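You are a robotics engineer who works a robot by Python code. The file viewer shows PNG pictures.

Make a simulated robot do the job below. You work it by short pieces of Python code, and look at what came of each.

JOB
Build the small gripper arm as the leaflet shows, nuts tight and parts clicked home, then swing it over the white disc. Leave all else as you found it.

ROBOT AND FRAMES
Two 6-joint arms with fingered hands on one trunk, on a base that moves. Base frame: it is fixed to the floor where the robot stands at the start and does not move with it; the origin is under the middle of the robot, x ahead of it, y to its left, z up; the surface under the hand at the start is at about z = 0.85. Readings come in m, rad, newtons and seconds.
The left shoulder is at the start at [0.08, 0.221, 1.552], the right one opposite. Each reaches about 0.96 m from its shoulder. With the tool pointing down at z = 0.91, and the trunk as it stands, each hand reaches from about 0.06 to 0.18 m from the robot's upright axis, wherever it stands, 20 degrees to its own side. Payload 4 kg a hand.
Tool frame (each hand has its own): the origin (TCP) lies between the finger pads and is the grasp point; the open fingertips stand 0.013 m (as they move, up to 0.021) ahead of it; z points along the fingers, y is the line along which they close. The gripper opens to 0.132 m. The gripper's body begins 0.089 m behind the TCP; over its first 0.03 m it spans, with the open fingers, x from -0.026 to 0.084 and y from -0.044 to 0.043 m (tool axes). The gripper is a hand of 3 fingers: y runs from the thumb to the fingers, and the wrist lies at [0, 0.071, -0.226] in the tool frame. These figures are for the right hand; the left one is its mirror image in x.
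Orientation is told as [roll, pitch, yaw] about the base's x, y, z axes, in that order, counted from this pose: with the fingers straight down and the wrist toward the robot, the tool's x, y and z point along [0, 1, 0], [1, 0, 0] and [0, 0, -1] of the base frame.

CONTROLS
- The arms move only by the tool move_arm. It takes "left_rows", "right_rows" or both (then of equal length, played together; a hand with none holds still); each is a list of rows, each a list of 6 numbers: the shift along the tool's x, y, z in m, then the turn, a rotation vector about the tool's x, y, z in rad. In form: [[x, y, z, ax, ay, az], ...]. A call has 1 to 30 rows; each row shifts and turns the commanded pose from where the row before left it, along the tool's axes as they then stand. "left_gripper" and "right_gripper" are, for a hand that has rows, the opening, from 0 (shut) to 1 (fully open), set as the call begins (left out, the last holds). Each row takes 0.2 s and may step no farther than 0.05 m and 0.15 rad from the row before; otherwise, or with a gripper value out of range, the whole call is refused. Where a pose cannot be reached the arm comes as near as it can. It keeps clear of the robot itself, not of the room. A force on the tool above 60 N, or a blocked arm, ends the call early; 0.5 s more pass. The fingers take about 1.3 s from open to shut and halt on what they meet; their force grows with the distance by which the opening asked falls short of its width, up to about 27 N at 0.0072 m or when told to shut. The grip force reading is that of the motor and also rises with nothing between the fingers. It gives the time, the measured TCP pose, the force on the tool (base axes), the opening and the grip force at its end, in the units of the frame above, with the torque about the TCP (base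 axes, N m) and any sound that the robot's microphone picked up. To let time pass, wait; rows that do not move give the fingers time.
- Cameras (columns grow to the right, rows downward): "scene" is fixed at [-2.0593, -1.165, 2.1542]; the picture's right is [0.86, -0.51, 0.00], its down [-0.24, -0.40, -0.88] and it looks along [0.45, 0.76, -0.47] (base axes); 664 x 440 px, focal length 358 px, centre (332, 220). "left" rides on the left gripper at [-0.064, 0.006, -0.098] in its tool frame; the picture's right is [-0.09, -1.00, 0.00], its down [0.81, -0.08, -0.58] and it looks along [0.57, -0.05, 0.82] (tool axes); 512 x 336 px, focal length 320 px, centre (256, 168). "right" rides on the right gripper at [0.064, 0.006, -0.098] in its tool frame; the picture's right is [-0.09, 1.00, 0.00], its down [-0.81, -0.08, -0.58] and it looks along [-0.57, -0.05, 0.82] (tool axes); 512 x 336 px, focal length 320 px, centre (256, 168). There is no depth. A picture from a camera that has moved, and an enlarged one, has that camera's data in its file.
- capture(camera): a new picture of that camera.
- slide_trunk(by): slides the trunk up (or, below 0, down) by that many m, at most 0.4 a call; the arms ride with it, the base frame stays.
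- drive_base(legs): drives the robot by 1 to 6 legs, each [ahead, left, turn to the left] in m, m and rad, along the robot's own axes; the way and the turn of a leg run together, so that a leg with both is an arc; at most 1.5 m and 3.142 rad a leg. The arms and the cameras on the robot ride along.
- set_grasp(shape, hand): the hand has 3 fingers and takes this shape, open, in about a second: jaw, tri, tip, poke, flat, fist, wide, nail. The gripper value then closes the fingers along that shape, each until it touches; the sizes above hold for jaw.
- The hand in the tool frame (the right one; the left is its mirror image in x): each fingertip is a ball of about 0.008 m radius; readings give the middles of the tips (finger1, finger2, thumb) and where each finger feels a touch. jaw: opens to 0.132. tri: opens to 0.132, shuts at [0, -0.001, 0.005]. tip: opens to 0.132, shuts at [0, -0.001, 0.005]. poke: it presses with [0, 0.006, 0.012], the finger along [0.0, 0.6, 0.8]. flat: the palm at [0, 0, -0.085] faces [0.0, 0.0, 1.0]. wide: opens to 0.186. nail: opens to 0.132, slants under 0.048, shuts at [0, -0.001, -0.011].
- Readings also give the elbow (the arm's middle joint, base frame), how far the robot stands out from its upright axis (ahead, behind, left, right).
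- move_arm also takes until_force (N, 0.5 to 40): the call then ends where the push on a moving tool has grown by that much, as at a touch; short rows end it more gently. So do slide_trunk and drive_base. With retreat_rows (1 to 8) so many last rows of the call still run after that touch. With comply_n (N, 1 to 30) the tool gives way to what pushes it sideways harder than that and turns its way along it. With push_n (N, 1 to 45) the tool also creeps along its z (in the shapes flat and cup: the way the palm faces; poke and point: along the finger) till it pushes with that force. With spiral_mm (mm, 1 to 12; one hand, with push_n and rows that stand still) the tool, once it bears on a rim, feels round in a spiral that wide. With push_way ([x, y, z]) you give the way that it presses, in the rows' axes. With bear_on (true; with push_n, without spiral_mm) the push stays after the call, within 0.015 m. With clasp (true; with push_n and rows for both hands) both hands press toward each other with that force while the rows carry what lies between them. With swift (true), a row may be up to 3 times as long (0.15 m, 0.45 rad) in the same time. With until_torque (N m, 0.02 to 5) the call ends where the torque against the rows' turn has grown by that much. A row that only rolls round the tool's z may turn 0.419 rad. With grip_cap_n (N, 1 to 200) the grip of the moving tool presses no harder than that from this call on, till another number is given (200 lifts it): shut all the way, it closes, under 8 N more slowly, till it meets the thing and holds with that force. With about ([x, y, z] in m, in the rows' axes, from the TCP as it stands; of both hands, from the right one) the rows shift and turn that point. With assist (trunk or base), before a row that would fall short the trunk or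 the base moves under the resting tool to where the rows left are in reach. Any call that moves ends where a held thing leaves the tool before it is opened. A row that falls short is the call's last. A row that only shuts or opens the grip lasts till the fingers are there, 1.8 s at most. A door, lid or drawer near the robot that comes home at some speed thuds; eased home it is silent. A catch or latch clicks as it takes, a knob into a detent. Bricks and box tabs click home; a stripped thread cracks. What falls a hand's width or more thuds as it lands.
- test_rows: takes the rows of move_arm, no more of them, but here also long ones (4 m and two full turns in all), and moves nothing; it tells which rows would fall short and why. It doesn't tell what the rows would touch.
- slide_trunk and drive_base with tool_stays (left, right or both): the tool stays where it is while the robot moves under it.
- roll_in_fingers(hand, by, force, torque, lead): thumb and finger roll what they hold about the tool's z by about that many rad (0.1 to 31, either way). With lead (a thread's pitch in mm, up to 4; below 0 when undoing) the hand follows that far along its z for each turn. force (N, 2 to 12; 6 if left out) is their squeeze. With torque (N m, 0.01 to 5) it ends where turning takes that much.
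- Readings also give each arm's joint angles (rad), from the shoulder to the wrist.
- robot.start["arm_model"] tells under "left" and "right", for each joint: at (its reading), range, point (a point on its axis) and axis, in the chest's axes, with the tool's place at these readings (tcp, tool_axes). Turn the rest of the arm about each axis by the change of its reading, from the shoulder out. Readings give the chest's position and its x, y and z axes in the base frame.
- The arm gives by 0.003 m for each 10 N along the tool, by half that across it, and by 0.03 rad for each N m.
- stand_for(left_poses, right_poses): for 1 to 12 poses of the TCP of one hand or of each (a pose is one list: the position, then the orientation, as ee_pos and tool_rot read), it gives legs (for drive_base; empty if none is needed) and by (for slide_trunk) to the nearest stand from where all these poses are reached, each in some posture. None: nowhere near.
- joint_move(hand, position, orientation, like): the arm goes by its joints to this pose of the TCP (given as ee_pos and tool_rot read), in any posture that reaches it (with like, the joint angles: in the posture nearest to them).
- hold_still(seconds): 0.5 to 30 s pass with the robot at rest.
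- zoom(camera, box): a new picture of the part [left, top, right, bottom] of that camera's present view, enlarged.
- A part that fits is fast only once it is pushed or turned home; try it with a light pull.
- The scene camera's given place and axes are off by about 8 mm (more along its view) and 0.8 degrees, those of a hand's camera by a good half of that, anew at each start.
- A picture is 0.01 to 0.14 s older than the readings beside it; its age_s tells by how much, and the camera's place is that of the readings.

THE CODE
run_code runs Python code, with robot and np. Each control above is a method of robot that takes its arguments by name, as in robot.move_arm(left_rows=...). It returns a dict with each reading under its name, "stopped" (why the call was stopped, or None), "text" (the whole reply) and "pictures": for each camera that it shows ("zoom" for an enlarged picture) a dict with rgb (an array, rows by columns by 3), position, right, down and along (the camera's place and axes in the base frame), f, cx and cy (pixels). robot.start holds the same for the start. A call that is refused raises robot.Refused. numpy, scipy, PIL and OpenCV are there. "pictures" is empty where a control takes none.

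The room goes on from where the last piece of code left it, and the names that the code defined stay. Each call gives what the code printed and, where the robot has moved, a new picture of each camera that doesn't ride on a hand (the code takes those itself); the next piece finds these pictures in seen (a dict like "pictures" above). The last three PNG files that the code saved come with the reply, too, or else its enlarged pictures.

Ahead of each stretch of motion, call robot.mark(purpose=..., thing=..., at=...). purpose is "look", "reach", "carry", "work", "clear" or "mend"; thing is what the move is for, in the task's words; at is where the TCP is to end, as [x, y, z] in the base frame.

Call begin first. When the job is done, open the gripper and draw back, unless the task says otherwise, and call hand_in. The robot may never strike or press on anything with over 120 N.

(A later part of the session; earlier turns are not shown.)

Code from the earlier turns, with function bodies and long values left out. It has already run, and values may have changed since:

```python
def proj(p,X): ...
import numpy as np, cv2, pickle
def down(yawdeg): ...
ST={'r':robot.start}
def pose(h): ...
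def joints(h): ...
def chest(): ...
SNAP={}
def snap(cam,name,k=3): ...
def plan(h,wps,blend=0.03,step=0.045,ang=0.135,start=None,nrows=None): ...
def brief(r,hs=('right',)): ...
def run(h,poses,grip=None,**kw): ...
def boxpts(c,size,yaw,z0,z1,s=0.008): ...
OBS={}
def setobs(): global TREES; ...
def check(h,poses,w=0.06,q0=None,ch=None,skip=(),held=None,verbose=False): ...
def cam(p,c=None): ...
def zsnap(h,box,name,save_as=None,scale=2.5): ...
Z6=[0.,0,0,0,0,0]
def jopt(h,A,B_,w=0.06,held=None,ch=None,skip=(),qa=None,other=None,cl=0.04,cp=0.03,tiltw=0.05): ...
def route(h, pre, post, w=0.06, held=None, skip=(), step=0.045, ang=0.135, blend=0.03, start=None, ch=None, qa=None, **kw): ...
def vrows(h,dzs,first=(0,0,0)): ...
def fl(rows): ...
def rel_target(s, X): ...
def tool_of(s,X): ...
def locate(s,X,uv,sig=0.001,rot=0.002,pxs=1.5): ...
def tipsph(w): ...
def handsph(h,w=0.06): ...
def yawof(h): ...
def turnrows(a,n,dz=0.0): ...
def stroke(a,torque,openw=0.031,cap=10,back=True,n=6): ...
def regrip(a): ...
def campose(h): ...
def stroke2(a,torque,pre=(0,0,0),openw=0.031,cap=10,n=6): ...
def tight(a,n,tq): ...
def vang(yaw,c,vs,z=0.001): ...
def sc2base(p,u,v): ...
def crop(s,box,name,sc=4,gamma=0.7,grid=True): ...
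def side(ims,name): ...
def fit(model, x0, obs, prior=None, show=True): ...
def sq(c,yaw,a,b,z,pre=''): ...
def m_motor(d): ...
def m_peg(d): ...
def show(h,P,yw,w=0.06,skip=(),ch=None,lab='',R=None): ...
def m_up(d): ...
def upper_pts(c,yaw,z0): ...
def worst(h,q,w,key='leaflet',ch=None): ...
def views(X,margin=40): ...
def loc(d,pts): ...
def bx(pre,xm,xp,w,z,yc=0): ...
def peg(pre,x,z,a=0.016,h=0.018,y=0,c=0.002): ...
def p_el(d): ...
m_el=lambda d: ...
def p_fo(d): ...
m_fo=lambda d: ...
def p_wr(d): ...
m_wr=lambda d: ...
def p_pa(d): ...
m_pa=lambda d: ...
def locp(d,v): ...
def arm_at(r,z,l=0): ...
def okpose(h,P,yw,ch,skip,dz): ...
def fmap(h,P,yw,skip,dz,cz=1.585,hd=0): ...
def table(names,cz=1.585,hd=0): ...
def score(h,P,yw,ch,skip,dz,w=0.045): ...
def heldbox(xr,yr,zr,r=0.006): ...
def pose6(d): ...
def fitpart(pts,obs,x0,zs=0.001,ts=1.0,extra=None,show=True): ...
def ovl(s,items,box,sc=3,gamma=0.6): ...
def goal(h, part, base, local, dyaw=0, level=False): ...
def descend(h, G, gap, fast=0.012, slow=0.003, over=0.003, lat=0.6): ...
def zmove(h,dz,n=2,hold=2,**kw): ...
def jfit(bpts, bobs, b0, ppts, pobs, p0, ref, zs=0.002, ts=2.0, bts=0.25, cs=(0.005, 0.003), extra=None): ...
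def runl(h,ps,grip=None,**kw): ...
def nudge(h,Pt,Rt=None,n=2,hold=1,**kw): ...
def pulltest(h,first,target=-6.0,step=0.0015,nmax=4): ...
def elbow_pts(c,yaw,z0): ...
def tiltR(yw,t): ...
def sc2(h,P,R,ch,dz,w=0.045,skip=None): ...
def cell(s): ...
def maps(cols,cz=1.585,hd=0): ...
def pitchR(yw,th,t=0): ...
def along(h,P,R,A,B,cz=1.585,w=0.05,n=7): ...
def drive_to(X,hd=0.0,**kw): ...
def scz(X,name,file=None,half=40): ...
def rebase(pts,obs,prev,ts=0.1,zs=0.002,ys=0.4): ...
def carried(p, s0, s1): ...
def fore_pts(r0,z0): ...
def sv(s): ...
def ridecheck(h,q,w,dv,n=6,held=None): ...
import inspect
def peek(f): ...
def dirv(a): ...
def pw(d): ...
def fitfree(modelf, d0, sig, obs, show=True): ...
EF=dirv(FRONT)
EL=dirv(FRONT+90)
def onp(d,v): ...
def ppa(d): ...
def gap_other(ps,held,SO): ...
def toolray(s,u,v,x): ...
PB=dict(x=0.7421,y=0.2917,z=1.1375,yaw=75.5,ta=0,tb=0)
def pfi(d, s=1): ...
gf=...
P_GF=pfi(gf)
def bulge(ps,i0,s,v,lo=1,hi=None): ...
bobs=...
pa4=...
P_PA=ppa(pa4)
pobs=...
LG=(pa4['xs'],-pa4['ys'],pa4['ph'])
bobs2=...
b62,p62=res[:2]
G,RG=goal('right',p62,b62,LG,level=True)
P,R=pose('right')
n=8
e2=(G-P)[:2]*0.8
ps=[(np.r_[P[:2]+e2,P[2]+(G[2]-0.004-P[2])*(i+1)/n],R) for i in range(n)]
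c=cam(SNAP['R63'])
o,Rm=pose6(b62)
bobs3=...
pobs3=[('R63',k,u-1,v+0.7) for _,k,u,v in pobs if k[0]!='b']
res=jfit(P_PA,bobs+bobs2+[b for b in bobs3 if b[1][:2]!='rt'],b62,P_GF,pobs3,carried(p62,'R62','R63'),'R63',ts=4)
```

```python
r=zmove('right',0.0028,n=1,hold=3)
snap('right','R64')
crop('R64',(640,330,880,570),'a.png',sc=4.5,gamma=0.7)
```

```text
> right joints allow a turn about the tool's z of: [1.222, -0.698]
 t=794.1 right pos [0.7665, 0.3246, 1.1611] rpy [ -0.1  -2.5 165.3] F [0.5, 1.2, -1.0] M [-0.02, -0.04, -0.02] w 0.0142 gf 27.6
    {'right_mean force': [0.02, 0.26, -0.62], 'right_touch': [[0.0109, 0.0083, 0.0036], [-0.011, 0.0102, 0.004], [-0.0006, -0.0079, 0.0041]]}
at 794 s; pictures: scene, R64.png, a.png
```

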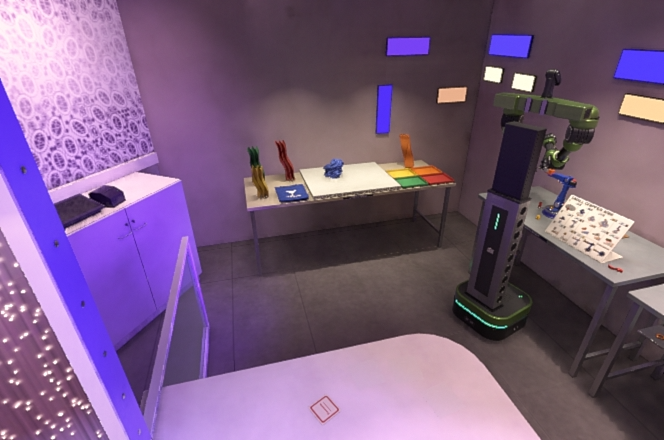

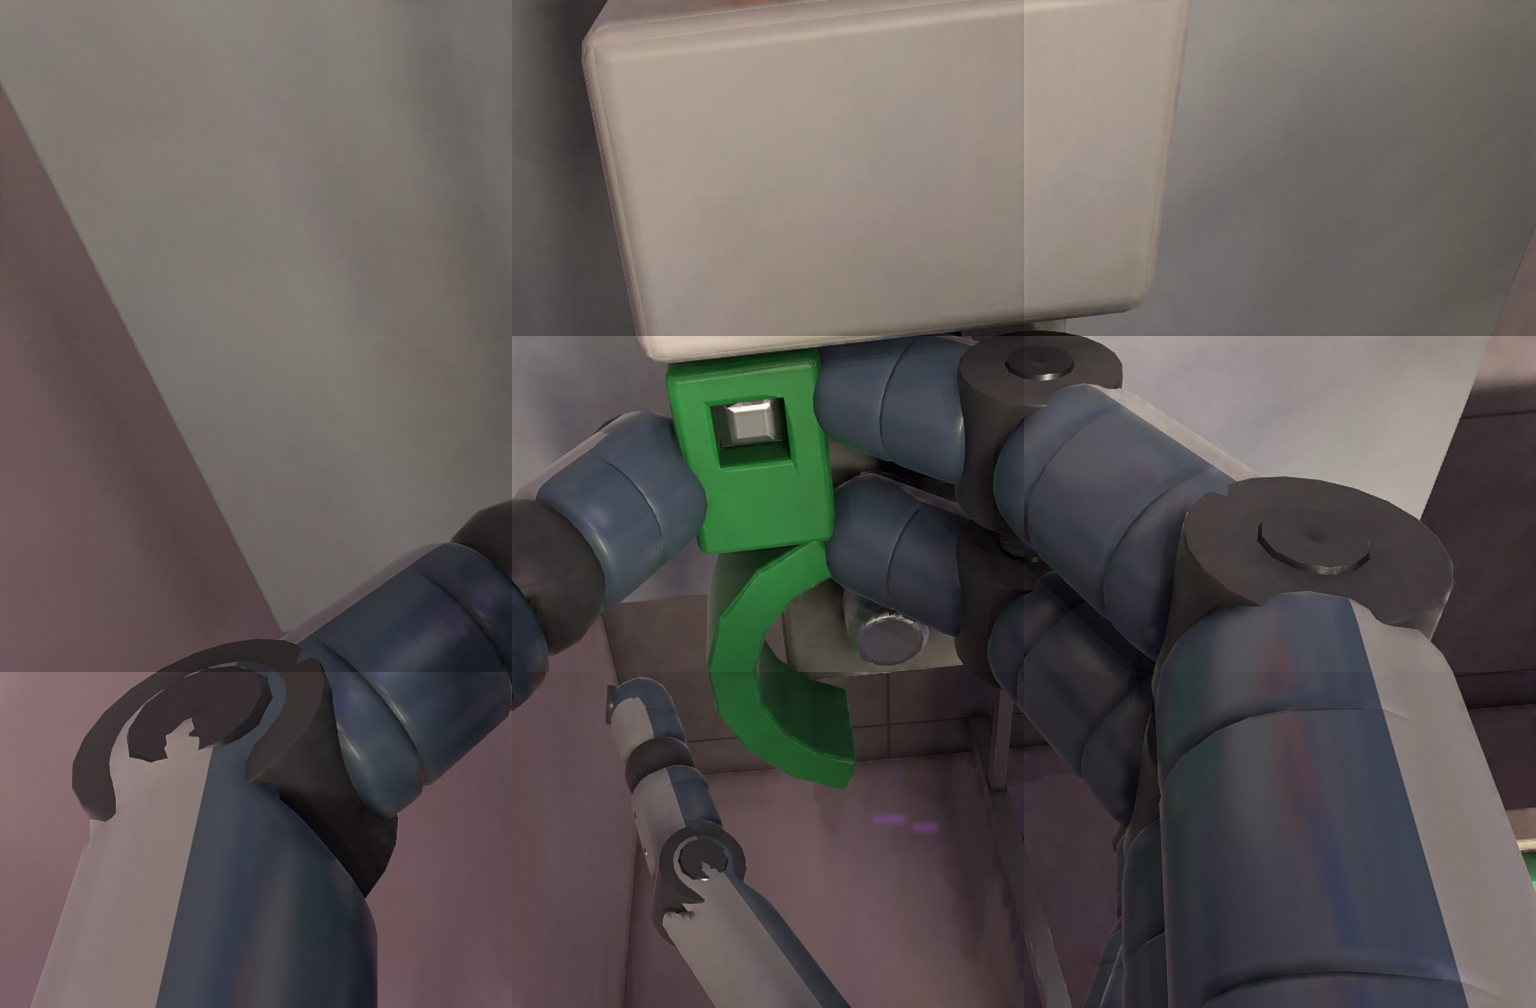

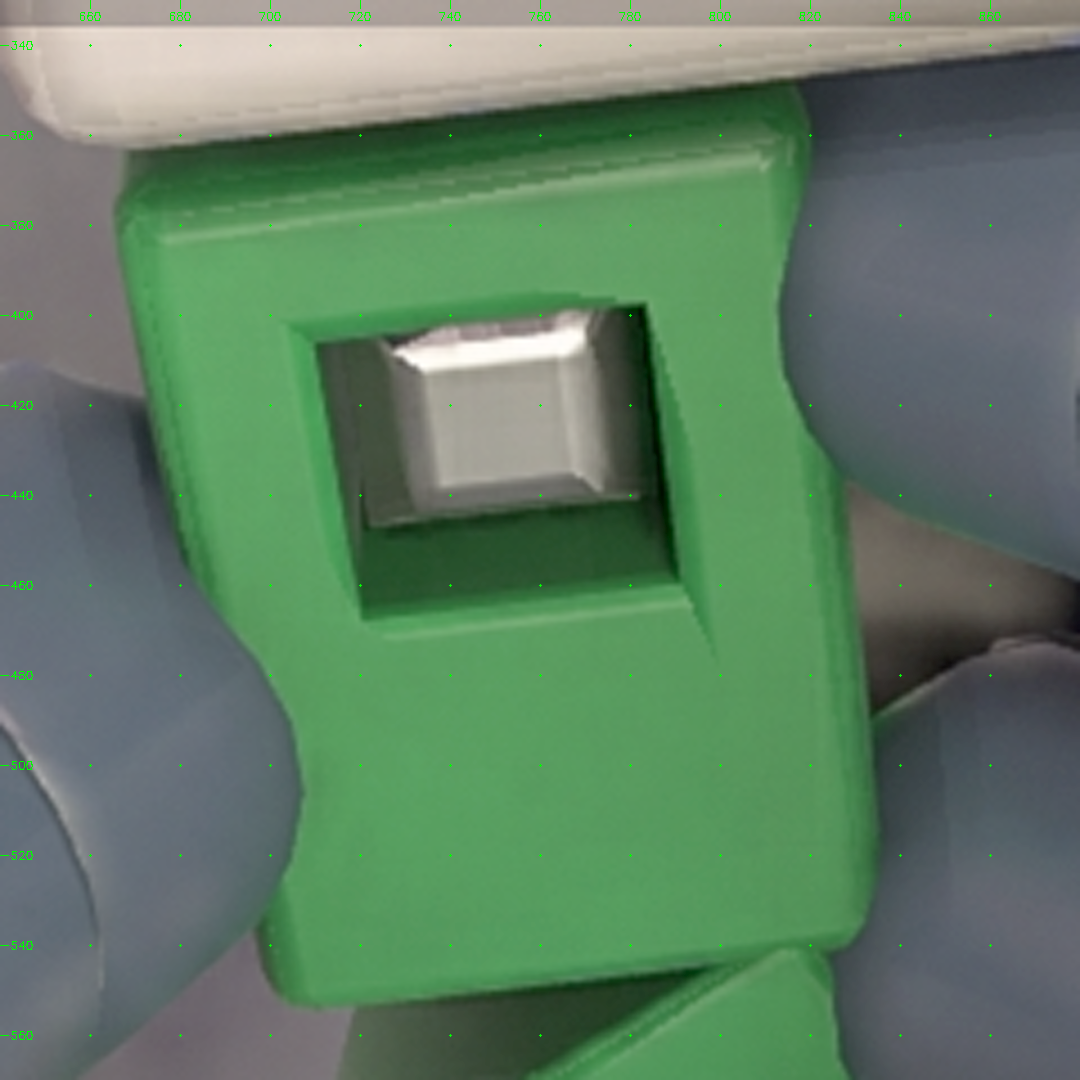

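```python
r=zmove('right',0.0013,n=1,hold=3)
zsnap('right',(213,110,293,190),'Z65',scale=2)
```

```text
> right joints allow a turn about the tool's z of: [1.222, -0.698]
 t=795.0 right pos [0.7664, 0.3237, 1.1623] rpy [ -0.1  -2.5 165.3] F [-1.8, 0.9, -4.0] M [0.01, 0.01, -0.01] w 0.0142 gf 26.9
    {'right_mean force': [-0.91, 0.49, -3.62], 'right_touch': [[0.0111, 0.0094, 0.0037], [-0.0112, 0.0101, 0.0037], [-0.0001, -0.0084, 0.0039]]}
at 795 s; pictures: scene, Z65.png
```

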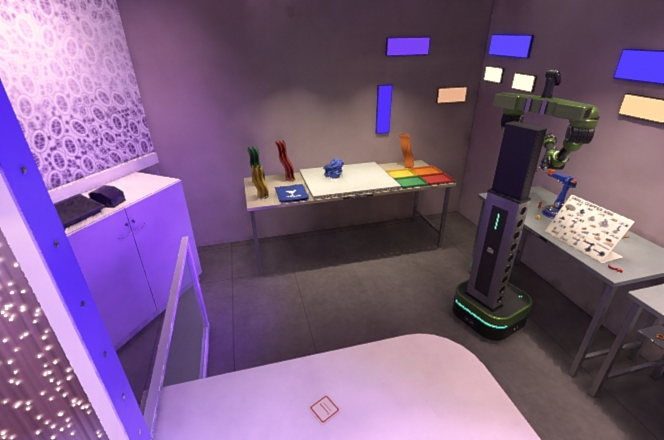

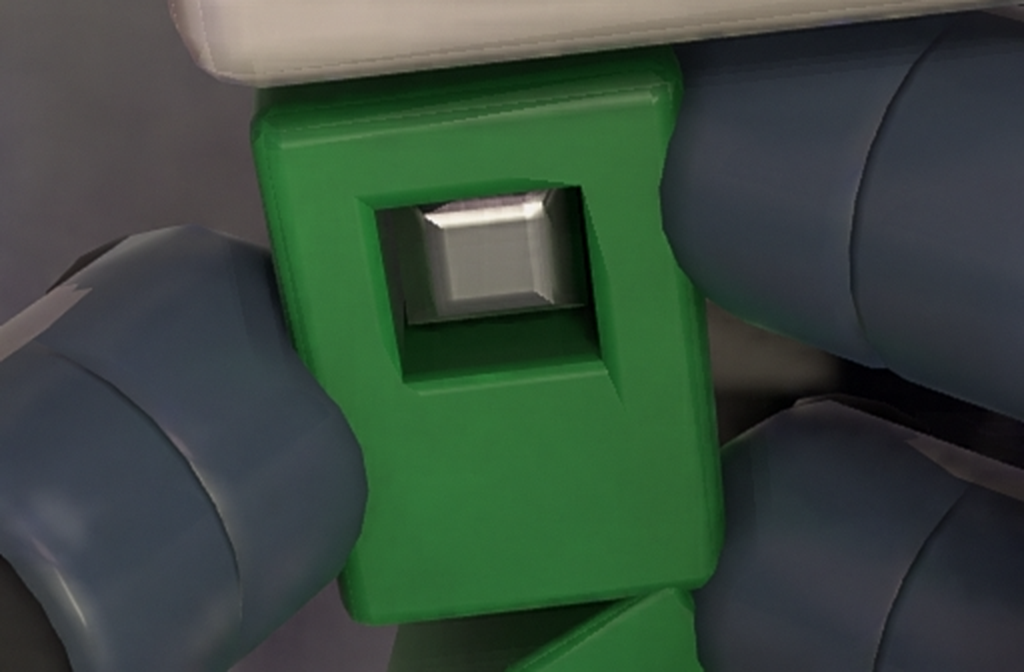

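```python
PB=dict(x=0.7425,y=0.2915,z=1.1368,yaw=75.65,ta=0,tb=0)
P_RF=pfi(gf,-1); P_RF['tob']=(gf['tox'],-gf['toy'],0)
obs=[('R58','to',1121,96),('R58','ti',1149,125),('R58','tob',1101,79),('R60','to',1283,254),('R60','ti',1319,288),('R60','tob',1231,206),('R58','tpm',1218,319)]
rf=fitpart(P_RF,obs,dict(x=0.2945,y=-0.5197,z=0.85,yaw=97),ts=0.1)
OBS['green2']=np.vstack([boxpts(onp(PB,(0.035,-0.0163,0))[:2],(0.026,0.0174),75.6,1.143,1.159,0.005)]+[np.array([onp(PB,(0.0723+0.024*np.cos(a),-0.024*np.sin(a),z)) for a in np.linspace(0.35,2.8,12) for z in (0.008,0.015,0.0215)])]); setobs()
P,R=pose('right')
rel=[(P+[0,0,-0.0012],R),(P+[0,0,0.012]+0.001*EF,R),(P+[0,0,0.03]+0.003*EF,R)]
st=rel[-1]
rh=onp(rf,(0.0087,0,0)); rh[2]=0.866
for yw in (rf['yaw']+90,rf['yaw']-270):
    show('right',rh,yw,w=0.036,skip=('table',)); show('right',rh+[0,0,0.06],yw,w=0.036)
RRf=down(rf['yaw']+90)
pre=[(st[0]+[0.006,-0.002,0.014],st[1]),(st[0]+[0.03,-0.03,0.018],st[1])]
post=[(rh+[0,0,0.10],RRf),(rh+[0,0,0.06],RRf)]
ps=route('right',pre,post,w=0.03,start=st,ang=0.145,step=0.047)
allp=list(rel)+list(ps)
q=check('right',allp,w=0.03,verbose=True)
```

```text
{'ta': '0.03(0.10)', 'tb': '-0.03(0.10)', 'x': '0.2922(0.0004)', 'y': '-0.5202(0.0003)', 'z': '0.8501(0.0006)', 'yaw': '98.80(0.31)'}
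  res [ 5.5  4.7  5.9  5.4  1.1  3.  25.7]
 right 188.7960086959033 [ 0.291 -0.512  0.866] m0.18 c0.066 leaflet [ 1.69  0.27  0.    1.    0.67 -1.49  1.19]
 right 188.7960086959033 [ 0.291 -0.512  0.926] m0.18 c0.070 leaflet [ 1.69  0.21  0.    1.27  0.67 -1.66  1.32]
 right -171.2039913040967 [ 0.291 -0.512  0.866] m0.18 c0.066 leaflet [ 1.69  0.27  0.    1.    0.67 -1.49  1.19]
 right -171.2039913040967 [ 0.291 -0.512  0.926] m0.18 c0.070 leaflet [ 1.69  0.21  0.    1.27  0.67 -1.66  1.32]
0 [0.7664 0.3237 1.1611] [-0.73  0.69  0.    1.2  -0.54 -1.51 -2.21] m0.49 c-0.006 palm2 e0.0000
1 [0.7667 0.3247 1.1743] [-0.73  0.71  0.    1.22 -0.54 -1.54 -2.22] m0.47 c0.002 palm2 e0.0000
2 [0.7672 0.3266 1.1923] [-0.73  0.72  0.    1.24 -0.54 -1.57 -2.24] m0.44 c0.014 palm2 e0.0000
3 [0.783  0.3118 1.2056] [-0.7   0.74  0.    1.24 -0.53 -1.58 -2.28] m0.43 c0.023 palm2 e0.0000
4 [0.8002 0.2739 1.1942] [-0.64  0.72  0.    1.25 -0.55 -1.59 -2.25] m0.42 c0.014 palm2 e0.0000
5 [0.8046 0.2423 1.1723] [-0.6   0.69  0.    1.24 -0.59 -1.62 -2.15] m0.39 c0.013 palm2 e0.0000
6 [0.8085 0.2114 1.1514] [-0.57  0.66  0.    1.22 -0.63 -1.64 -2.06] m0.36 c0.026 wrist2 e0.0000
7 [0.8121 0.1808 1.1313] [-0.52  0.64  0.    1.2  -0.65 -1.67 -1.96] m0.34 c0.034 fore e0.0000
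8 [0.8153 0.1506 1.112 ] [-0.48  0.62  0.    1.18 -0.67 -1.69 -1.86] m0.32 c0.044 fore e0.0000
9 [0.818  0.1207 1.0935] [-0.43  0.61  0.    1.14 -0.68 -1.71 -1.76] m0.29 c0.044 elbow e0.0000
10 [0.82   0.0911 1.0758] [-0.38  0.6   0.    1.1  -0.68 -1.73 -1.65] m0.27 c0.040 elbow e0.0000
11 [0.8213 0.0618 1.059 ] [-0.33  0.6   0.    1.06 -0.67 -1.75 -1.55] m0.25 c0.041 elbow e0.0000
12 [0.8215 0.0328 1.0432] [-0.28  0.6   0.    1.02 -0.66 -1.77 -1.45] m0.24 c0.047 elbow e0.0000
13 [0.8207 0.0043 1.0284] [-0.23  0.6   0.    0.97 -0.64 -1.79 -1.35] m0.22 c0.052 elbow e0.0000
14 [ 0.8187 -0.0239  1.0147] [-0.17  0.6   0.    0.92 -0.61 -1.8  -1.25] m0.21 c0.051 smotor2 e0.0000
15 [ 0.8155 -0.0515  1.0022] [-0.12  0.61  0.    0.88 -0.58 -1.81 -1.15] m0.19 c0.055 smotor2 e0.0000
16 [ 0.811  -0.0786  0.9907] [-0.06  0.62  0.    0.83 -0.54 -1.82 -1.05] m0.18 c0.066 smotor2 e0.0000
17 [ 0.8053 -0.105   0.9805] [-0.01  0.63  0.    0.78 -0.51 -1.83 -0.96] m0.17 c0.081 smotor2 e0.0000
18 [ 0.7984 -0.1308  0.9712] [ 0.05  0.64  0.    0.74 -0.46 -1.84 -0.86] m0.17 c0.085 wall e0.0000
19 [ 0.7904 -0.1558  0.963 ] [ 0.11  0.65  0.    0.69 -0.42 -1.85 -0.77] m0.16 c0.079 wall e0.0000
20 [ 0.7813 -0.1801  0.9559] [ 0.16  0.66  0.    0.65 -0.37 -1.86 -0.68] m0.15 c0.075 wall e0.0000
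21 [ 0.7712 -0.2037  0.9495] [ 0.22  0.67  0.    0.61 -0.33 -1.86 -0.59] m0.15 c0.072 ridges e0.0000
22 [ 0.76   -0.2264  0.9442] [ 0.27  0.68  0.    0.58 -0.28 -1.87 -0.5 ] m0.14 c0.066 ridges e0.0000
23 [ 0.7481 -0.2485  0.9394] [ 0.33  0.69  0.    0.55 -0.23 -1.87 -0.41] m0.14 c0.062 ridges e0.0000
24 [ 0.7352 -0.2697  0.9355] [ 0.39  0.69  0.    0.52 -0.18 -1.87 -0.33] m0.14 c0.059 ridges e0.0000
25 [ 0.7217 -0.2903  0.9321] [ 0.44  0.7   0.    0.49 -0.13 -1.87 -0.24] m0.14 c0.054 ridges e0.0000
26 [ 0.7074 -0.31    0.9293] [ 0.5   0.7   0.    0.47 -0.07 -1.87 -0.16] m0.13 c0.052 ridges e0.0000
27 [ 0.6925 -0.3292  0.9269] [ 0.56  0.71  0.    0.45 -0.02 -1.87 -0.07] m0.13 c0.056 tray e0.0000
28 [ 0.6769 -0.3476  0.925 ] [ 0.62  0.71  0.    0.44  0.03 -1.87  0.01] m0.13 c0.058 tray e0.0000
29 [ 0.6608 -0.3656  0.9234] [ 0.67  0.71  0.    0.43  0.08 -1.87  0.09] m0.14 c0.069 tray e0.0000
30 [ 0.6439 -0.3828  0.9221] [ 0.73  0.71  0.    0.43  0.13 -1.87  0.17] m0.14 c0.087 tray e0.0000
31 [ 0.6264 -0.3996  0.9211] [ 0.79  0.7   0.    0.43  0.18 -1.87  0.26] m0.14 c0.082 leaflet e0.0000
32 [ 0.6083 -0.4157  0.9203] [ 0.85  0.7   0.    0.44  0.23 -1.86  0.34] m0.14 c0.074 leaflet e0.0000
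33 [ 0.5894 -0.4314  0.9197] [ 0.91  0.68  0.    0.46  0.28 -1.86  0.42] m0.15 c0.064 leaflet e0.0000
34 [ 0.5697 -0.4465  0.9193] [ 0.97  0.67  0.    0.48  0.33 -1.85  0.5 ] m0.15 c0.054 leaflet e0.0000
35 [ 0.5491 -0.4609  0.9191] [ 1.03  0.65  0.    0.52  0.38 -1.85  0.58] m0.16 c0.041 leaflet e0.0000
36 [ 0.5275 -0.4747  0.9192] [ 1.1   0.63  0.    0.55  0.42 -1.84  0.67] m0.16 c0.029 leaflet e0.0000
37 [ 0.5047 -0.4874  0.9197] [ 1.16  0.6   0.    0.61  0.47 -1.84  0.75] m0.17 c0.025 leaflet e0.0000
38 [ 0.4808 -0.4991  0.9207] [ 1.23  0.57  0.    0.66  0.51 -1.83  0.83] m0.18 c0.030 leaflet e0.0000
39 [ 0.4555 -0.5091  0.9224] [ 1.29  0.53  0.    0.74  0.54 -1.82  0.92] m0.19 c0.044 leaflet e0.0000
40 [ 0.429  -0.5174  0.925 ] [ 1.36  0.49  0.    0.82  0.58 -1.81  1.  ] m0.20 c0.052 leaflet e0.0000
41 [ 0.4012 -0.523   0.9291] [ 1.43  0.44  0.    0.92  0.61 -1.8   1.08] m0.21 c0.053 leaflet e0.0000
42 [ 0.3726 -0.5254  0.9351] [ 1.49  0.38  0.    1.03  0.64 -1.79  1.17] m0.22 c0.059 leaflet e0.0000
43 [ 0.3434 -0.5242  0.9435] [ 1.56  0.32  0.    1.15  0.66 -1.78  1.25] m0.23 c0.068 leaflet e0.0000
44 [ 0.3144 -0.5182  0.9552] [ 1.63  0.25  0.    1.3   0.68 -1.77  1.33] m0.24 c0.069 leaflet e0.0000
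45 [ 0.2917 -0.5118  0.9466] [ 1.68  0.2   0.    1.34  0.68 -1.71  1.36] m0.18 c0.073 leaflet e0.0000
46 [ 0.2909 -0.5116  0.926 ] [ 1.69  0.21  0.    1.27  0.67 -1.66  1.32] m0.18 c0.071 leaflet e0.0000
right: 47 rows, ikerr 0.0000, margin 0.13 @26, clear -0.006 palm2 @0, dq 0.14
at 795 s; pictures: none, as the robot has not moved
```

```python
rf=fitpart(P_RF,obs[:-1],dict(x=0.2945,y=-0.5197,z=0.85,yaw=97),ts=0.1)
ps2=bulge(bulge(allp,37,4.0,(0.010,-0.026,0.008),lo=3,hi=45),5,2.0,(0.012,0,0.008),lo=4)
ps3=plan('right',ps2[1:],blend=0.004,step=0.047,ang=0.147,start=ps2[0])
print(len(ps3))
q=check('right',ps3[:10],w=0.024,verbose=True)
q=check('right',ps3[10:],w=0.03,q0=q)
print([np.round(p[0],3).tolist() for p in ps3[28:]])
```

```text
{'ta': '-0.00(0.10)', 'tb': '-0.05(0.11)', 'x': '0.2937(0.0016)', 'y': '-0.5201(0.0004)', 'z': '0.8504(0.0007)', 'yaw': '100.16(1.44)'}
  res [6.3 4.7 6.4 3.9 1.6 2.1]
43
0 [0.7675 0.3258 1.1889] [-0.73  0.72  0.    1.23 -0.54 -1.57 -2.24] m0.44 c0.010 palm2 e0.0000
1 [0.7946 0.2952 1.2033] [-0.67  0.74  0.    1.23 -0.53 -1.58 -2.27] m0.43 c0.021 palm2 e0.0000
2 [0.813  0.2585 1.1906] [-0.61  0.74  0.    1.21 -0.57 -1.59 -2.21] m0.41 c0.025 palm2 e0.0000
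3 [0.8172 0.2262 1.1685] [-0.57  0.71  0.    1.2  -0.61 -1.62 -2.11] m0.39 c0.030 palm2 e0.0000
4 [0.8171 0.1944 1.1446] [-0.54  0.67  0.    1.19 -0.64 -1.65 -2.  ] m0.36 c0.040 fore e0.0000
5 [0.8165 0.163  1.1216] [-0.5   0.64  0.    1.18 -0.67 -1.68 -1.9 ] m0.33 c0.044 fore e0.0000
6 [0.8176 0.1319 1.1008] [-0.45  0.62  0.    1.15 -0.68 -1.7  -1.79] m0.30 c0.048 elbow e0.0000
7 [0.8194 0.1012 1.0818] [-0.4   0.6   0.    1.12 -0.68 -1.73 -1.69] m0.28 c0.042 elbow e0.0000
8 [0.8209 0.0707 1.0641] [-0.35  0.6   0.    1.08 -0.68 -1.75 -1.58] m0.26 c0.040 elbow e0.0000
9 [0.8215 0.0406 1.0474] [-0.29  0.6   0.    1.03 -0.66 -1.77 -1.48] m0.24 c0.047 elbow e0.0000
right: 10 rows, ikerr 0.0000, margin 0.24 @9, clear 0.010 palm2 @0, dq 0.11
right: 33 rows, ikerr 0.0470, margin 0.00 @22, clear 0.050 elbow @0, dq 0.46
[[0.621, -0.41, 0.922], [0.603, -0.43, 0.922], [0.585, -0.45, 0.923], [0.566, -0.471, 0.925], [0.546, -0.491, 0.926], [0.524, -0.507, 0.927], [0.5, -0.52, 0.928], [0.473, -0.527, 0.928], [0.444, -0.531, 0.929], [0.414, -0.532, 0.931], [0.382, -0.531, 0.936], [0.351, -0.528, 0.943], [0.32, -0.521, 0.953], [0.295, -0.513, 0.946], [0.291, -0.512, 0.926]]
at 795 s; pictures: none, as the robot has not moved
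```

```python
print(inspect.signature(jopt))
rh=onp(rf,(0.0087,0,0)); rh[2]=0.866; RRf=down(99+90)
post=[(rh+[0,0,0.09],RRf),(rh+[0,0,0.06],RRf)]
pre=[(st[0]+[0.008,-0.002,0.014],st[1]),(st[0]+[0.045,-0.04,0.016],st[1])]
best=None
for cl,tw in ((0.07,None),(0.07,0.3),(0.09,0.1)):
    kw=dict(cl=cl); 
    if tw is not None: kw['tiltw']=tw*inspect.signature(jopt).parameters['tiltw'].default
    ps=route('right',pre,post,w=0.03,start=st,ang=0.147,step=0.047,**kw)
    print(cl,tw,len(ps),'max tilt',max(np.degrees(np.arccos(-p[1][2,2])) for p in ps))
    q=check('right',list(rel)+list(ps[:6]),w=0.024); q=check('right',ps[6:],w=0.03,q0=q)
    print([np.round(p[0],2).tolist() for p in ps[::4]])
    globals()['cand%d'%int(100*cl+(0 if tw is None else 1000*tw))]=ps
```

```text
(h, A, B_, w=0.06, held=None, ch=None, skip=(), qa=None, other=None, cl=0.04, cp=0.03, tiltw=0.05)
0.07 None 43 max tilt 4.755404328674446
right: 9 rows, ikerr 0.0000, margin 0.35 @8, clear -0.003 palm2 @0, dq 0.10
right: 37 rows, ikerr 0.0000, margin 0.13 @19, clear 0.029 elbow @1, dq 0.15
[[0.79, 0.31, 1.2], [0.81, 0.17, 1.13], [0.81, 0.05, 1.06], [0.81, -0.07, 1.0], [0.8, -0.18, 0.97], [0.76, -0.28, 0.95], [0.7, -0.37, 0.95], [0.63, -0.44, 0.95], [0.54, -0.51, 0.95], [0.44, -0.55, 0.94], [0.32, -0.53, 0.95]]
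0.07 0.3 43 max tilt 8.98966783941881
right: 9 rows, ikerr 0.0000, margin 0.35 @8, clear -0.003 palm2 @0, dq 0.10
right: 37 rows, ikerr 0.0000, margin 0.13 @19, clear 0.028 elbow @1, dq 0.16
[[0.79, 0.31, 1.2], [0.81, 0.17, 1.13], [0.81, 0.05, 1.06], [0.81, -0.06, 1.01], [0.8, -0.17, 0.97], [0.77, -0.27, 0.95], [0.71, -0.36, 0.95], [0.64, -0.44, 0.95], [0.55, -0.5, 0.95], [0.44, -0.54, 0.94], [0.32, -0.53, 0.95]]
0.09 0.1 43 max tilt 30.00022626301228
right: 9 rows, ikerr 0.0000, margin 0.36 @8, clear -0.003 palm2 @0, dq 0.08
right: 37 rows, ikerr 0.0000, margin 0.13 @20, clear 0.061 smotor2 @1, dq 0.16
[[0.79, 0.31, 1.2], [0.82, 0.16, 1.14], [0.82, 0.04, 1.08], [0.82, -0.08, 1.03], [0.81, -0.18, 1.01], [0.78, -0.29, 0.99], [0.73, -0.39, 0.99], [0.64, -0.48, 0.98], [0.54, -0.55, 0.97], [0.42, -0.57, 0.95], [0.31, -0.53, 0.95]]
at 795 s; pictures: none, as the robot has not moved
```

```python
ps=bulge(cand7,6,3.0,(0.012,0,0),lo=1)
def prof(h,ps,w,held=None,q0=None,every=2):
    q=joints(h) if q0 is None else q0; out=[]; ch=chest(); worst_=(9,'')
    import io,contextlib
    for i in range(0,len(ps),every):
        f=io.StringIO()
        with contextlib.redirect_stdout(f): q=check(h,ps[i:i+every],w=w,held=held,q0=q)
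        t=f.getvalue().split()
        out.append('%d:%s%s'%(i,t[t.index('clear')+1],t[t.index('clear')+2][:4])+('!ik' if float(t[t.index('ikerr')+1].strip(','))>0.001 else ''))
    print(' '.join(out)); return q
allp=list(rel[1:])+list(ps)
prof('right',allp,0.024)
robot.mark(purpose='clear',thing='green finger',at=[float(v) for v in rel[-1][0]])
r=run('right',[rel[0]]*3,grip=0.0235/0.132)
print(ST['r'].get('right_touch'))
snap('right','R65')
```

```text
0:0.002palm 2:0.022palm 4:0.022palm 6:0.042fore 8:0.039elbo 10:0.041elbo 12:0.045smot 14:0.052smot 16:0.083smot 18:0.078wall 20:0.070wall 22:0.069wall 24:0.074ridg 26:0.084tray 28:0.108leaf 30:0.096leaf 32:0.076leaf 34:0.059leaf 36:0.059leaf 38:0.073leaf 40:0.077leaf 42:0.074leaf 44:0.071leaf
  > right joints allow a turn about the tool's z of: [1.222, -0.698]
 t=796.0 right pos [0.7671, 0.3241, 1.1638] rpy [ -0.1  -2.5 165.3] F [-0.6, -0.6, -0.6] M [-0.01, 0.01, 0.0] w 0.0213 gf 0.1
    {'right_mean force': [-0.47, 0.25, -0.8]}
None
at 796 s; pictures: scene, R65.png
```

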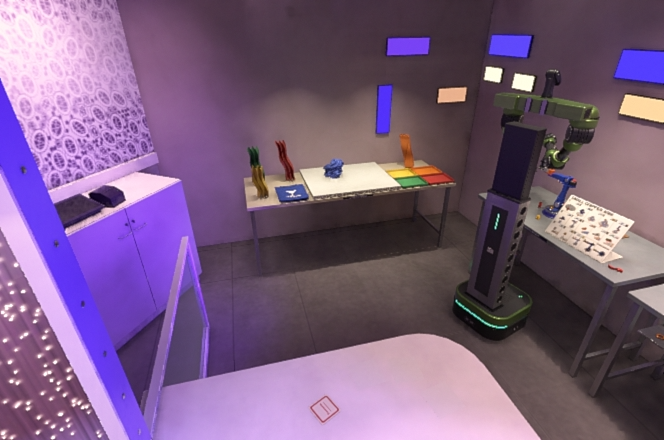

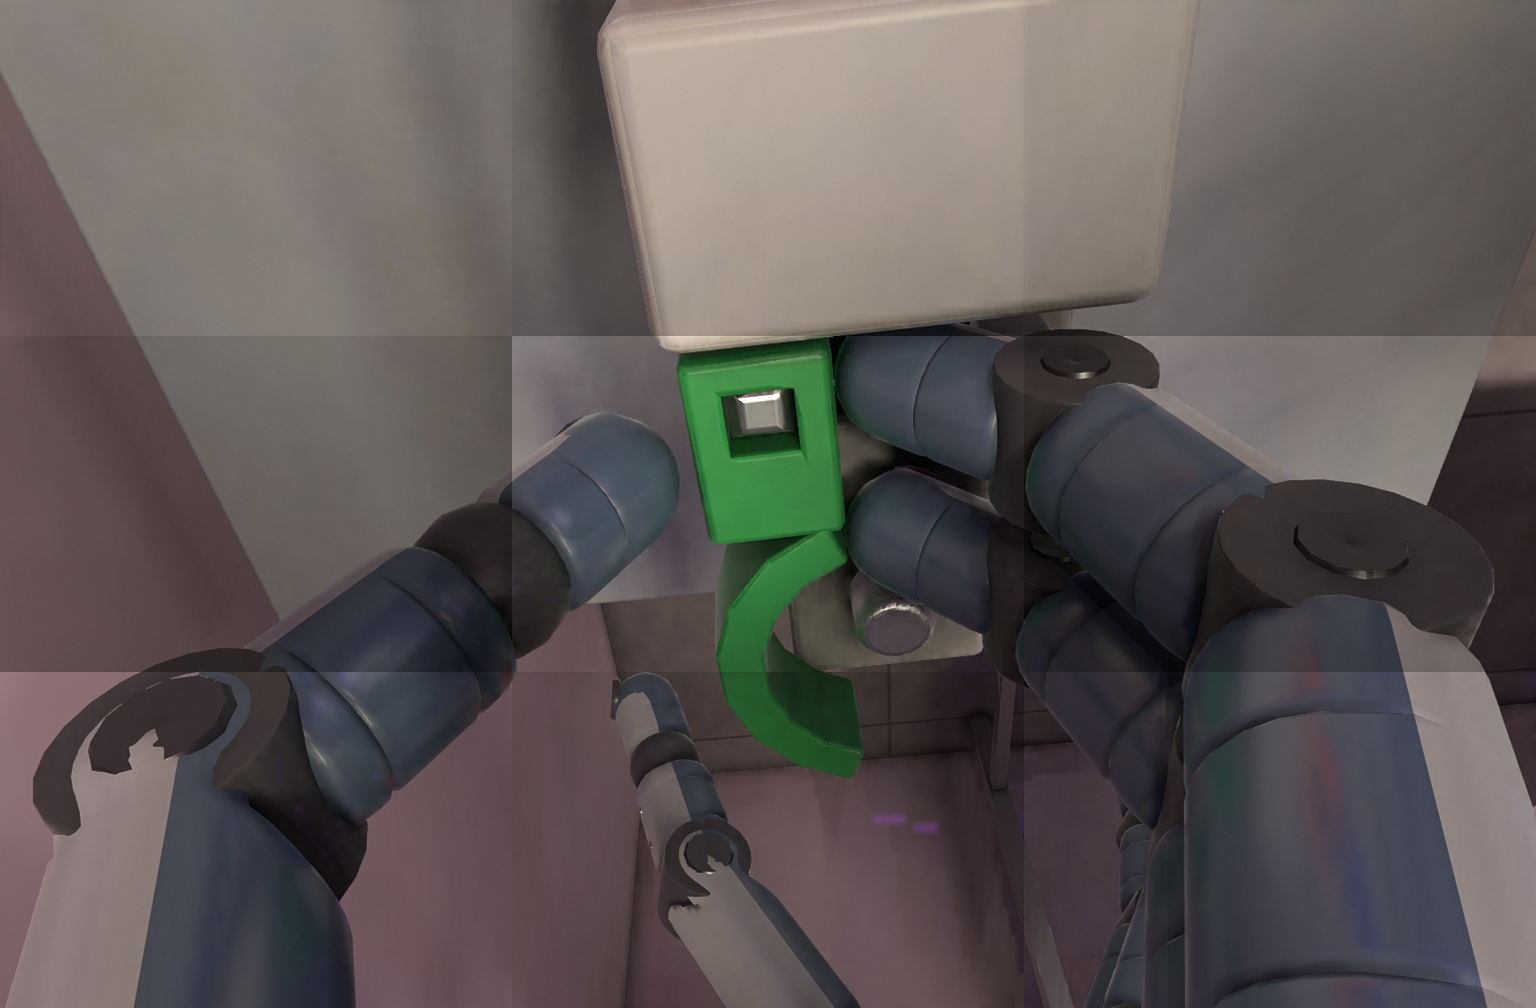

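```python
allp=[(rel[1][0]+0.001*EL+[0,0,0.001],rel[1][1])]+list(rel[2:])+list(ps)
robot.mark(purpose='reach',thing='red finger',at=[float(v) for v in rh])
r=runl('right',allp)
snap('right','R66')
c=cam(SNAP['R66']); o,Rm=pose6(rf)
for k in ['tmm','tmp','tpp','tpm','bmm','bmp','hmm','hmp','hpp','hpm','ti','to','ri','tib']: print(k,np.round(proj(c,o+Rm@np.array(P_RF[k])),0),end='; ')
```

```text
> right joints allow a turn about the tool's z of: [2.793, -3.142]
 t=803.7 right pos [0.6506, -0.4265, 0.947] rpy [  0.   -0.4 -54.8] F [-1.1, -0.3, -0.1] M [0.01, -0.01, 0.0] w 0.0235 gf 0.1
  > right joints allow a turn about the tool's z of: [1.571, -0.873]
 t=808.3 right pos [0.2884, -0.508, 0.9246] rpy [   0.1   -0.1 -171. ] F [0.5, 0.1, 0.0] M [-0.03, 0.01, -0.01] w 0.0235 gf 0.0
tmm [678. 181.]; tmp [786. 168.]; tpp [801. 320.]; tpm [703. 330.]; bmm [685. 154.]; bmp [785. 142.]; hmm [710. 206.]; hmp [761. 200.]; hpp [767. 250.]; hpm [717. 256.]; ti [735. 526.]; to [750. 549.]; ri [707. 355.]; tib [737. 484.];
at 808 s; pictures: scene, R66.png
```

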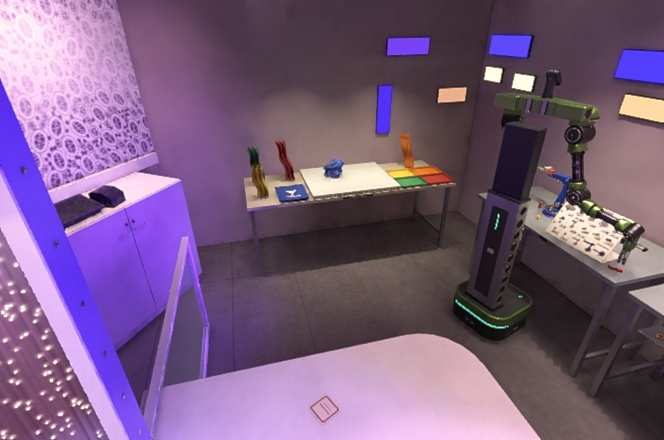

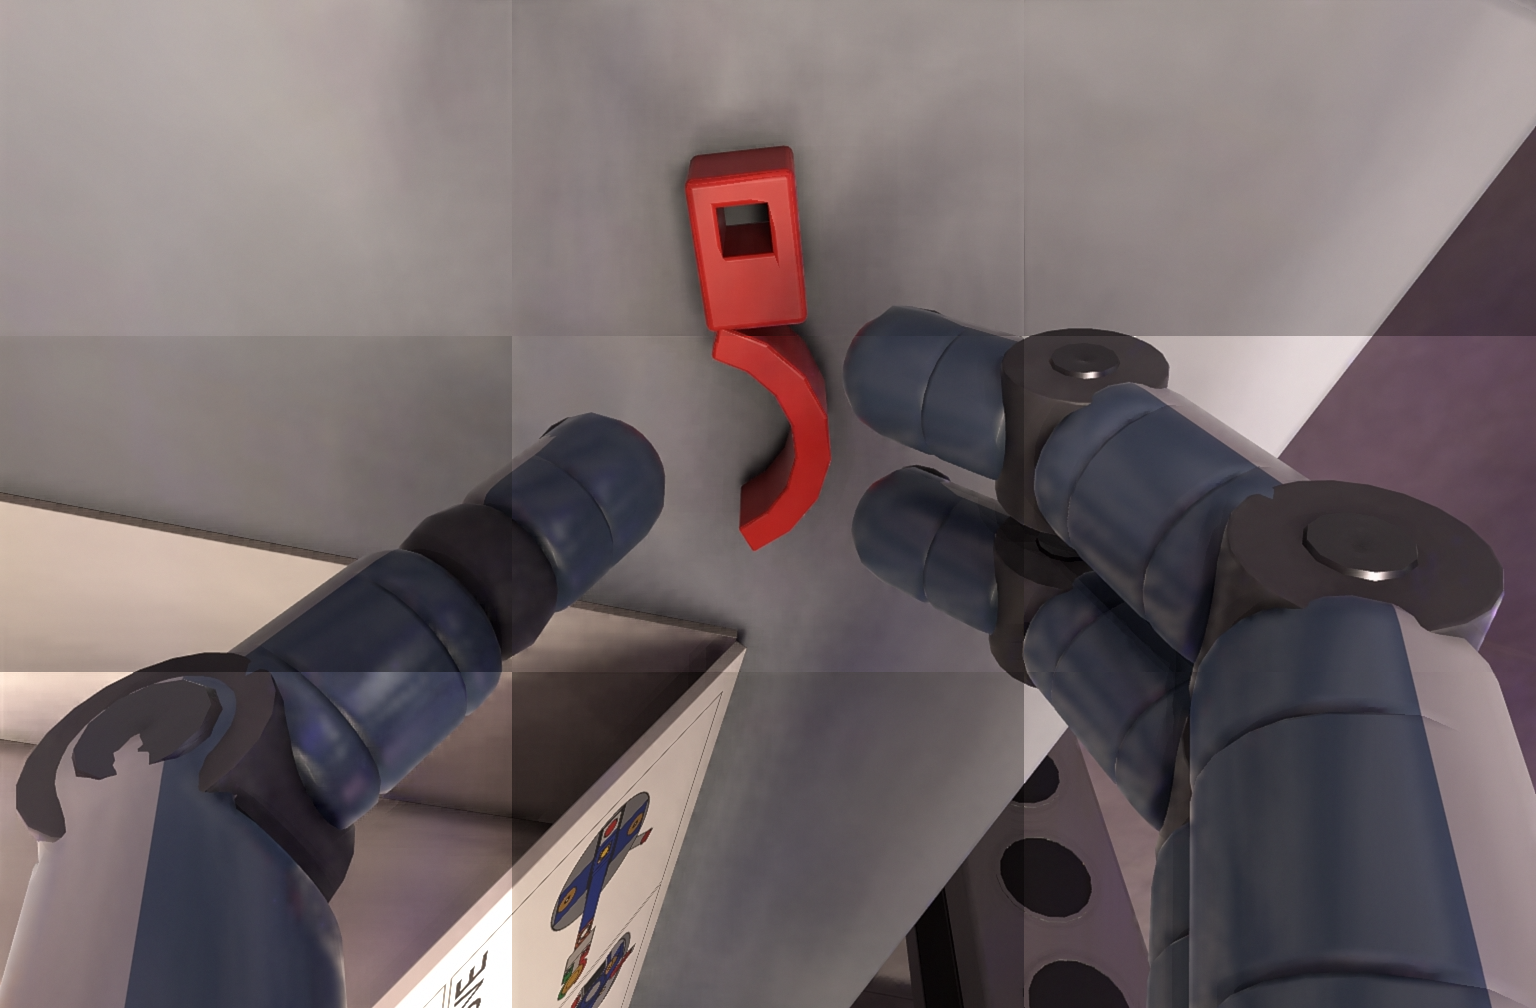

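```python
obs=[('R66',k,u,v) for k,u,v in [('tmm',686,181),('tmp',795,170),('tpp',807,323),('tpm',709,332),('bmm',691,156),('bmp',792,145),('hmm',717,207),('hmp',769,202),('hpp',774,252),('hpm',724,257),('ti',739,528),('to',753,551),('ri',712,356),('tib',741,486)]]
rf=fitpart(P_RF,obs,dict(rf),ts=0.1,zs=0.0007)
RRf=down(rf['yaw']+90)
G=onp(rf,(0.0048,0,0)); G[2]=0.867
ps=plan('right',[(G+[0,0,0.03],RRf),(G,RRf)],step=0.016,blend=0.01)
r=run('right',ps,grip=0.036/0.132,until_force=5)
print(G-pose('right')[0])
snap('right','R67')
c=cam(SNAP['R67']); o,Rm=pose6(rf)
for k in ['tmm','tmp','tpp','tpm','bmm','bmp','hmm','hmp','hpp','hpm','ti','to','ri','tib']: print(k,np.round(proj(c,o+Rm@np.array(P_RF[k])),0),end='; ')
```

```text
{'ta': '0.03(0.10)', 'tb': '-0.04(0.10)', 'x': '0.2925(0.0001)', 'y': '-0.5200(0.0002)', 'z': '0.8508(0.0003)', 'yaw': '99.72(0.11)'}
  res [1.  1.3 1.1 0.2 1.  0.8 0.6 0.1 0.3 0.4 0.5 0.3 1.2 0.6]
  > right joints allow a turn about the tool's z of: [1.571, -4.538]
 t=811.2 right pos [0.2942, -0.5179, 0.8683] rpy [  -0.1   -0.1 -170.5] F [-0.4, 0.8, 0.5] M [0.0, 0.01, -0.01] w 0.0358 gf 0.1
[-0.0025  0.0026 -0.0013]
tmm [704. 414.]; tmp [852. 401.]; tpp [861. 574.]; tpm [731. 584.]; bmm [710. 356.]; bmp [844. 344.]; hmm [746. 444.]; hmp [816. 438.]; hpp [821. 496.]; hpm [754. 501.]; ti [763. 791.]; to [780. 814.]; ri [735. 611.]; tib [763. 719.];
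at 811 s; pictures: scene, R67.png
```

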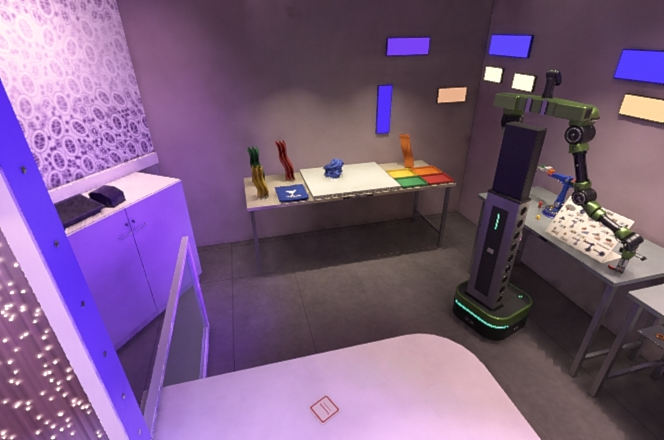

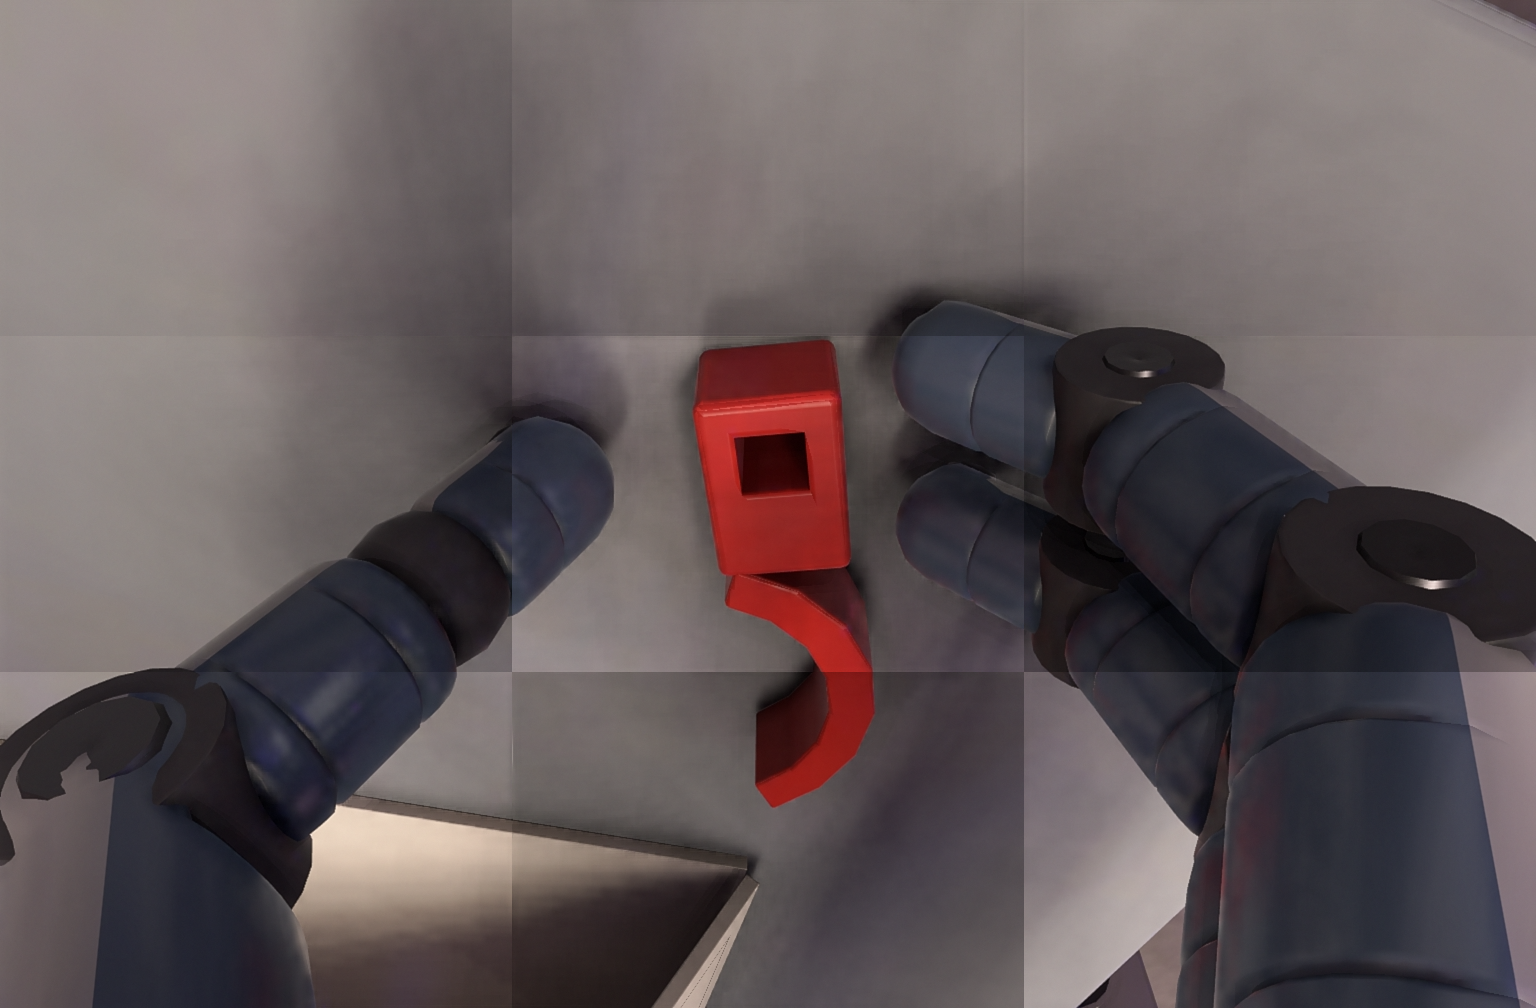

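```python
obs=[('R67',k,u,v) for k,u,v in [('tmm',694,408),('tmp',841,395),('tpp',851,568),('tpm',722,577),('bmm',701,351),('bmp',834,340),('hmm',736,438),('hmp',805,433),('hpp',810,489),('hpm',744,494),('ti',755,784),('to',773,807),('ri',726,604),('tib',756,714)]]
rf2=fitpart(P_RF,obs,dict(rf),ts=0.2)
P,R=pose('right'); G=onp(rf2,(0.0048,-0.0005,0)); G[2]=rf2['z']+0.0172; print(G-P)
r=run('right',[(P+0.75*(G-P),R)])
P,R=pose('right'); print(G-P, 'part x of TCP',pose6(rf2)[1].T@(P-pose6(rf2)[0]))
```

```text
{'ta': '0.05(0.14)', 'tb': '0.01(0.17)', 'x': '0.2937(0.0001)', 'y': '-0.5200(0.0002)', 'z': '0.8495(0.0003)', 'yaw': '99.73(0.09)'}
  res [0.1 0.9 0.5 0.4 0.4 1.  0.1 1.  0.7 0.8 0.1 0.8 0.9 0.7]
[-0.0008  0.0027 -0.0016]
  > right joints allow a turn about the tool's z of: [1.571, -4.538]
 t=811.8 right pos [0.2936, -0.5157, 0.866] rpy [  -0.1   -0.1 -170.5] F [-0.1, 0.1, -0.5] M [0.0, -0.01, 0.03] w 0.0358 gf 0.2
[-0.0002  0.0005  0.0007] part x of TCP [ 0.0043 -0.0006  0.0165]
at 812 s; pictures: scene
```

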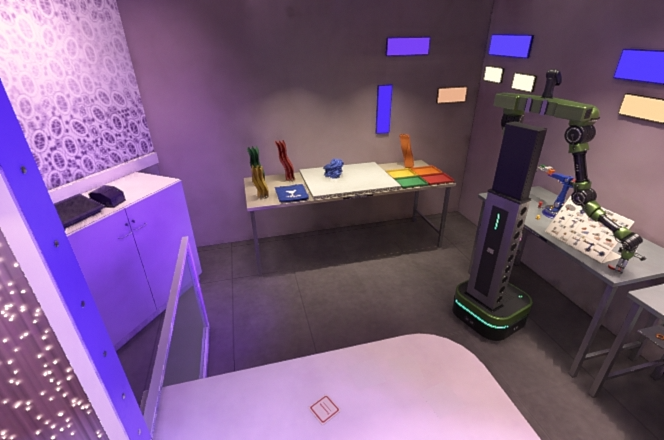

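```python
r=robot.move_arm(right_rows=[Z6]*2,right_gripper=0.0); brief(r)
print(ST['r']['right_fingertips'])
snap('right','R68')
crop('R68',(655,310,875,830),'a.png',sc=2.8,gamma=0.7)
```

```text
> right joints allow a turn about the tool's z of: [1.571, -4.538]
 t=813.5 right pos [0.2935, -0.5157, 0.866] rpy [  -0.1   -0.1 -170.5] F [0.5, 0.6, 0.6] M [0.0, -0.02, 0.03] w 0.015 gf 26.5
    {'right_mean force': [-0.15, -0.07, 0.01], 'right_touch': [[0.0113, 0.0095, 0.0051], [-0.0123, 0.0094, 0.0035], [-0.0003, -0.0091, 0.0031]]}
[[0.0116, 0.0143, 0.005], [-0.0127, 0.0146, 0.0049], [-0.0005, -0.0155, 0.0027]]
at 814 s; pictures: scene, R68.png, a.png
```

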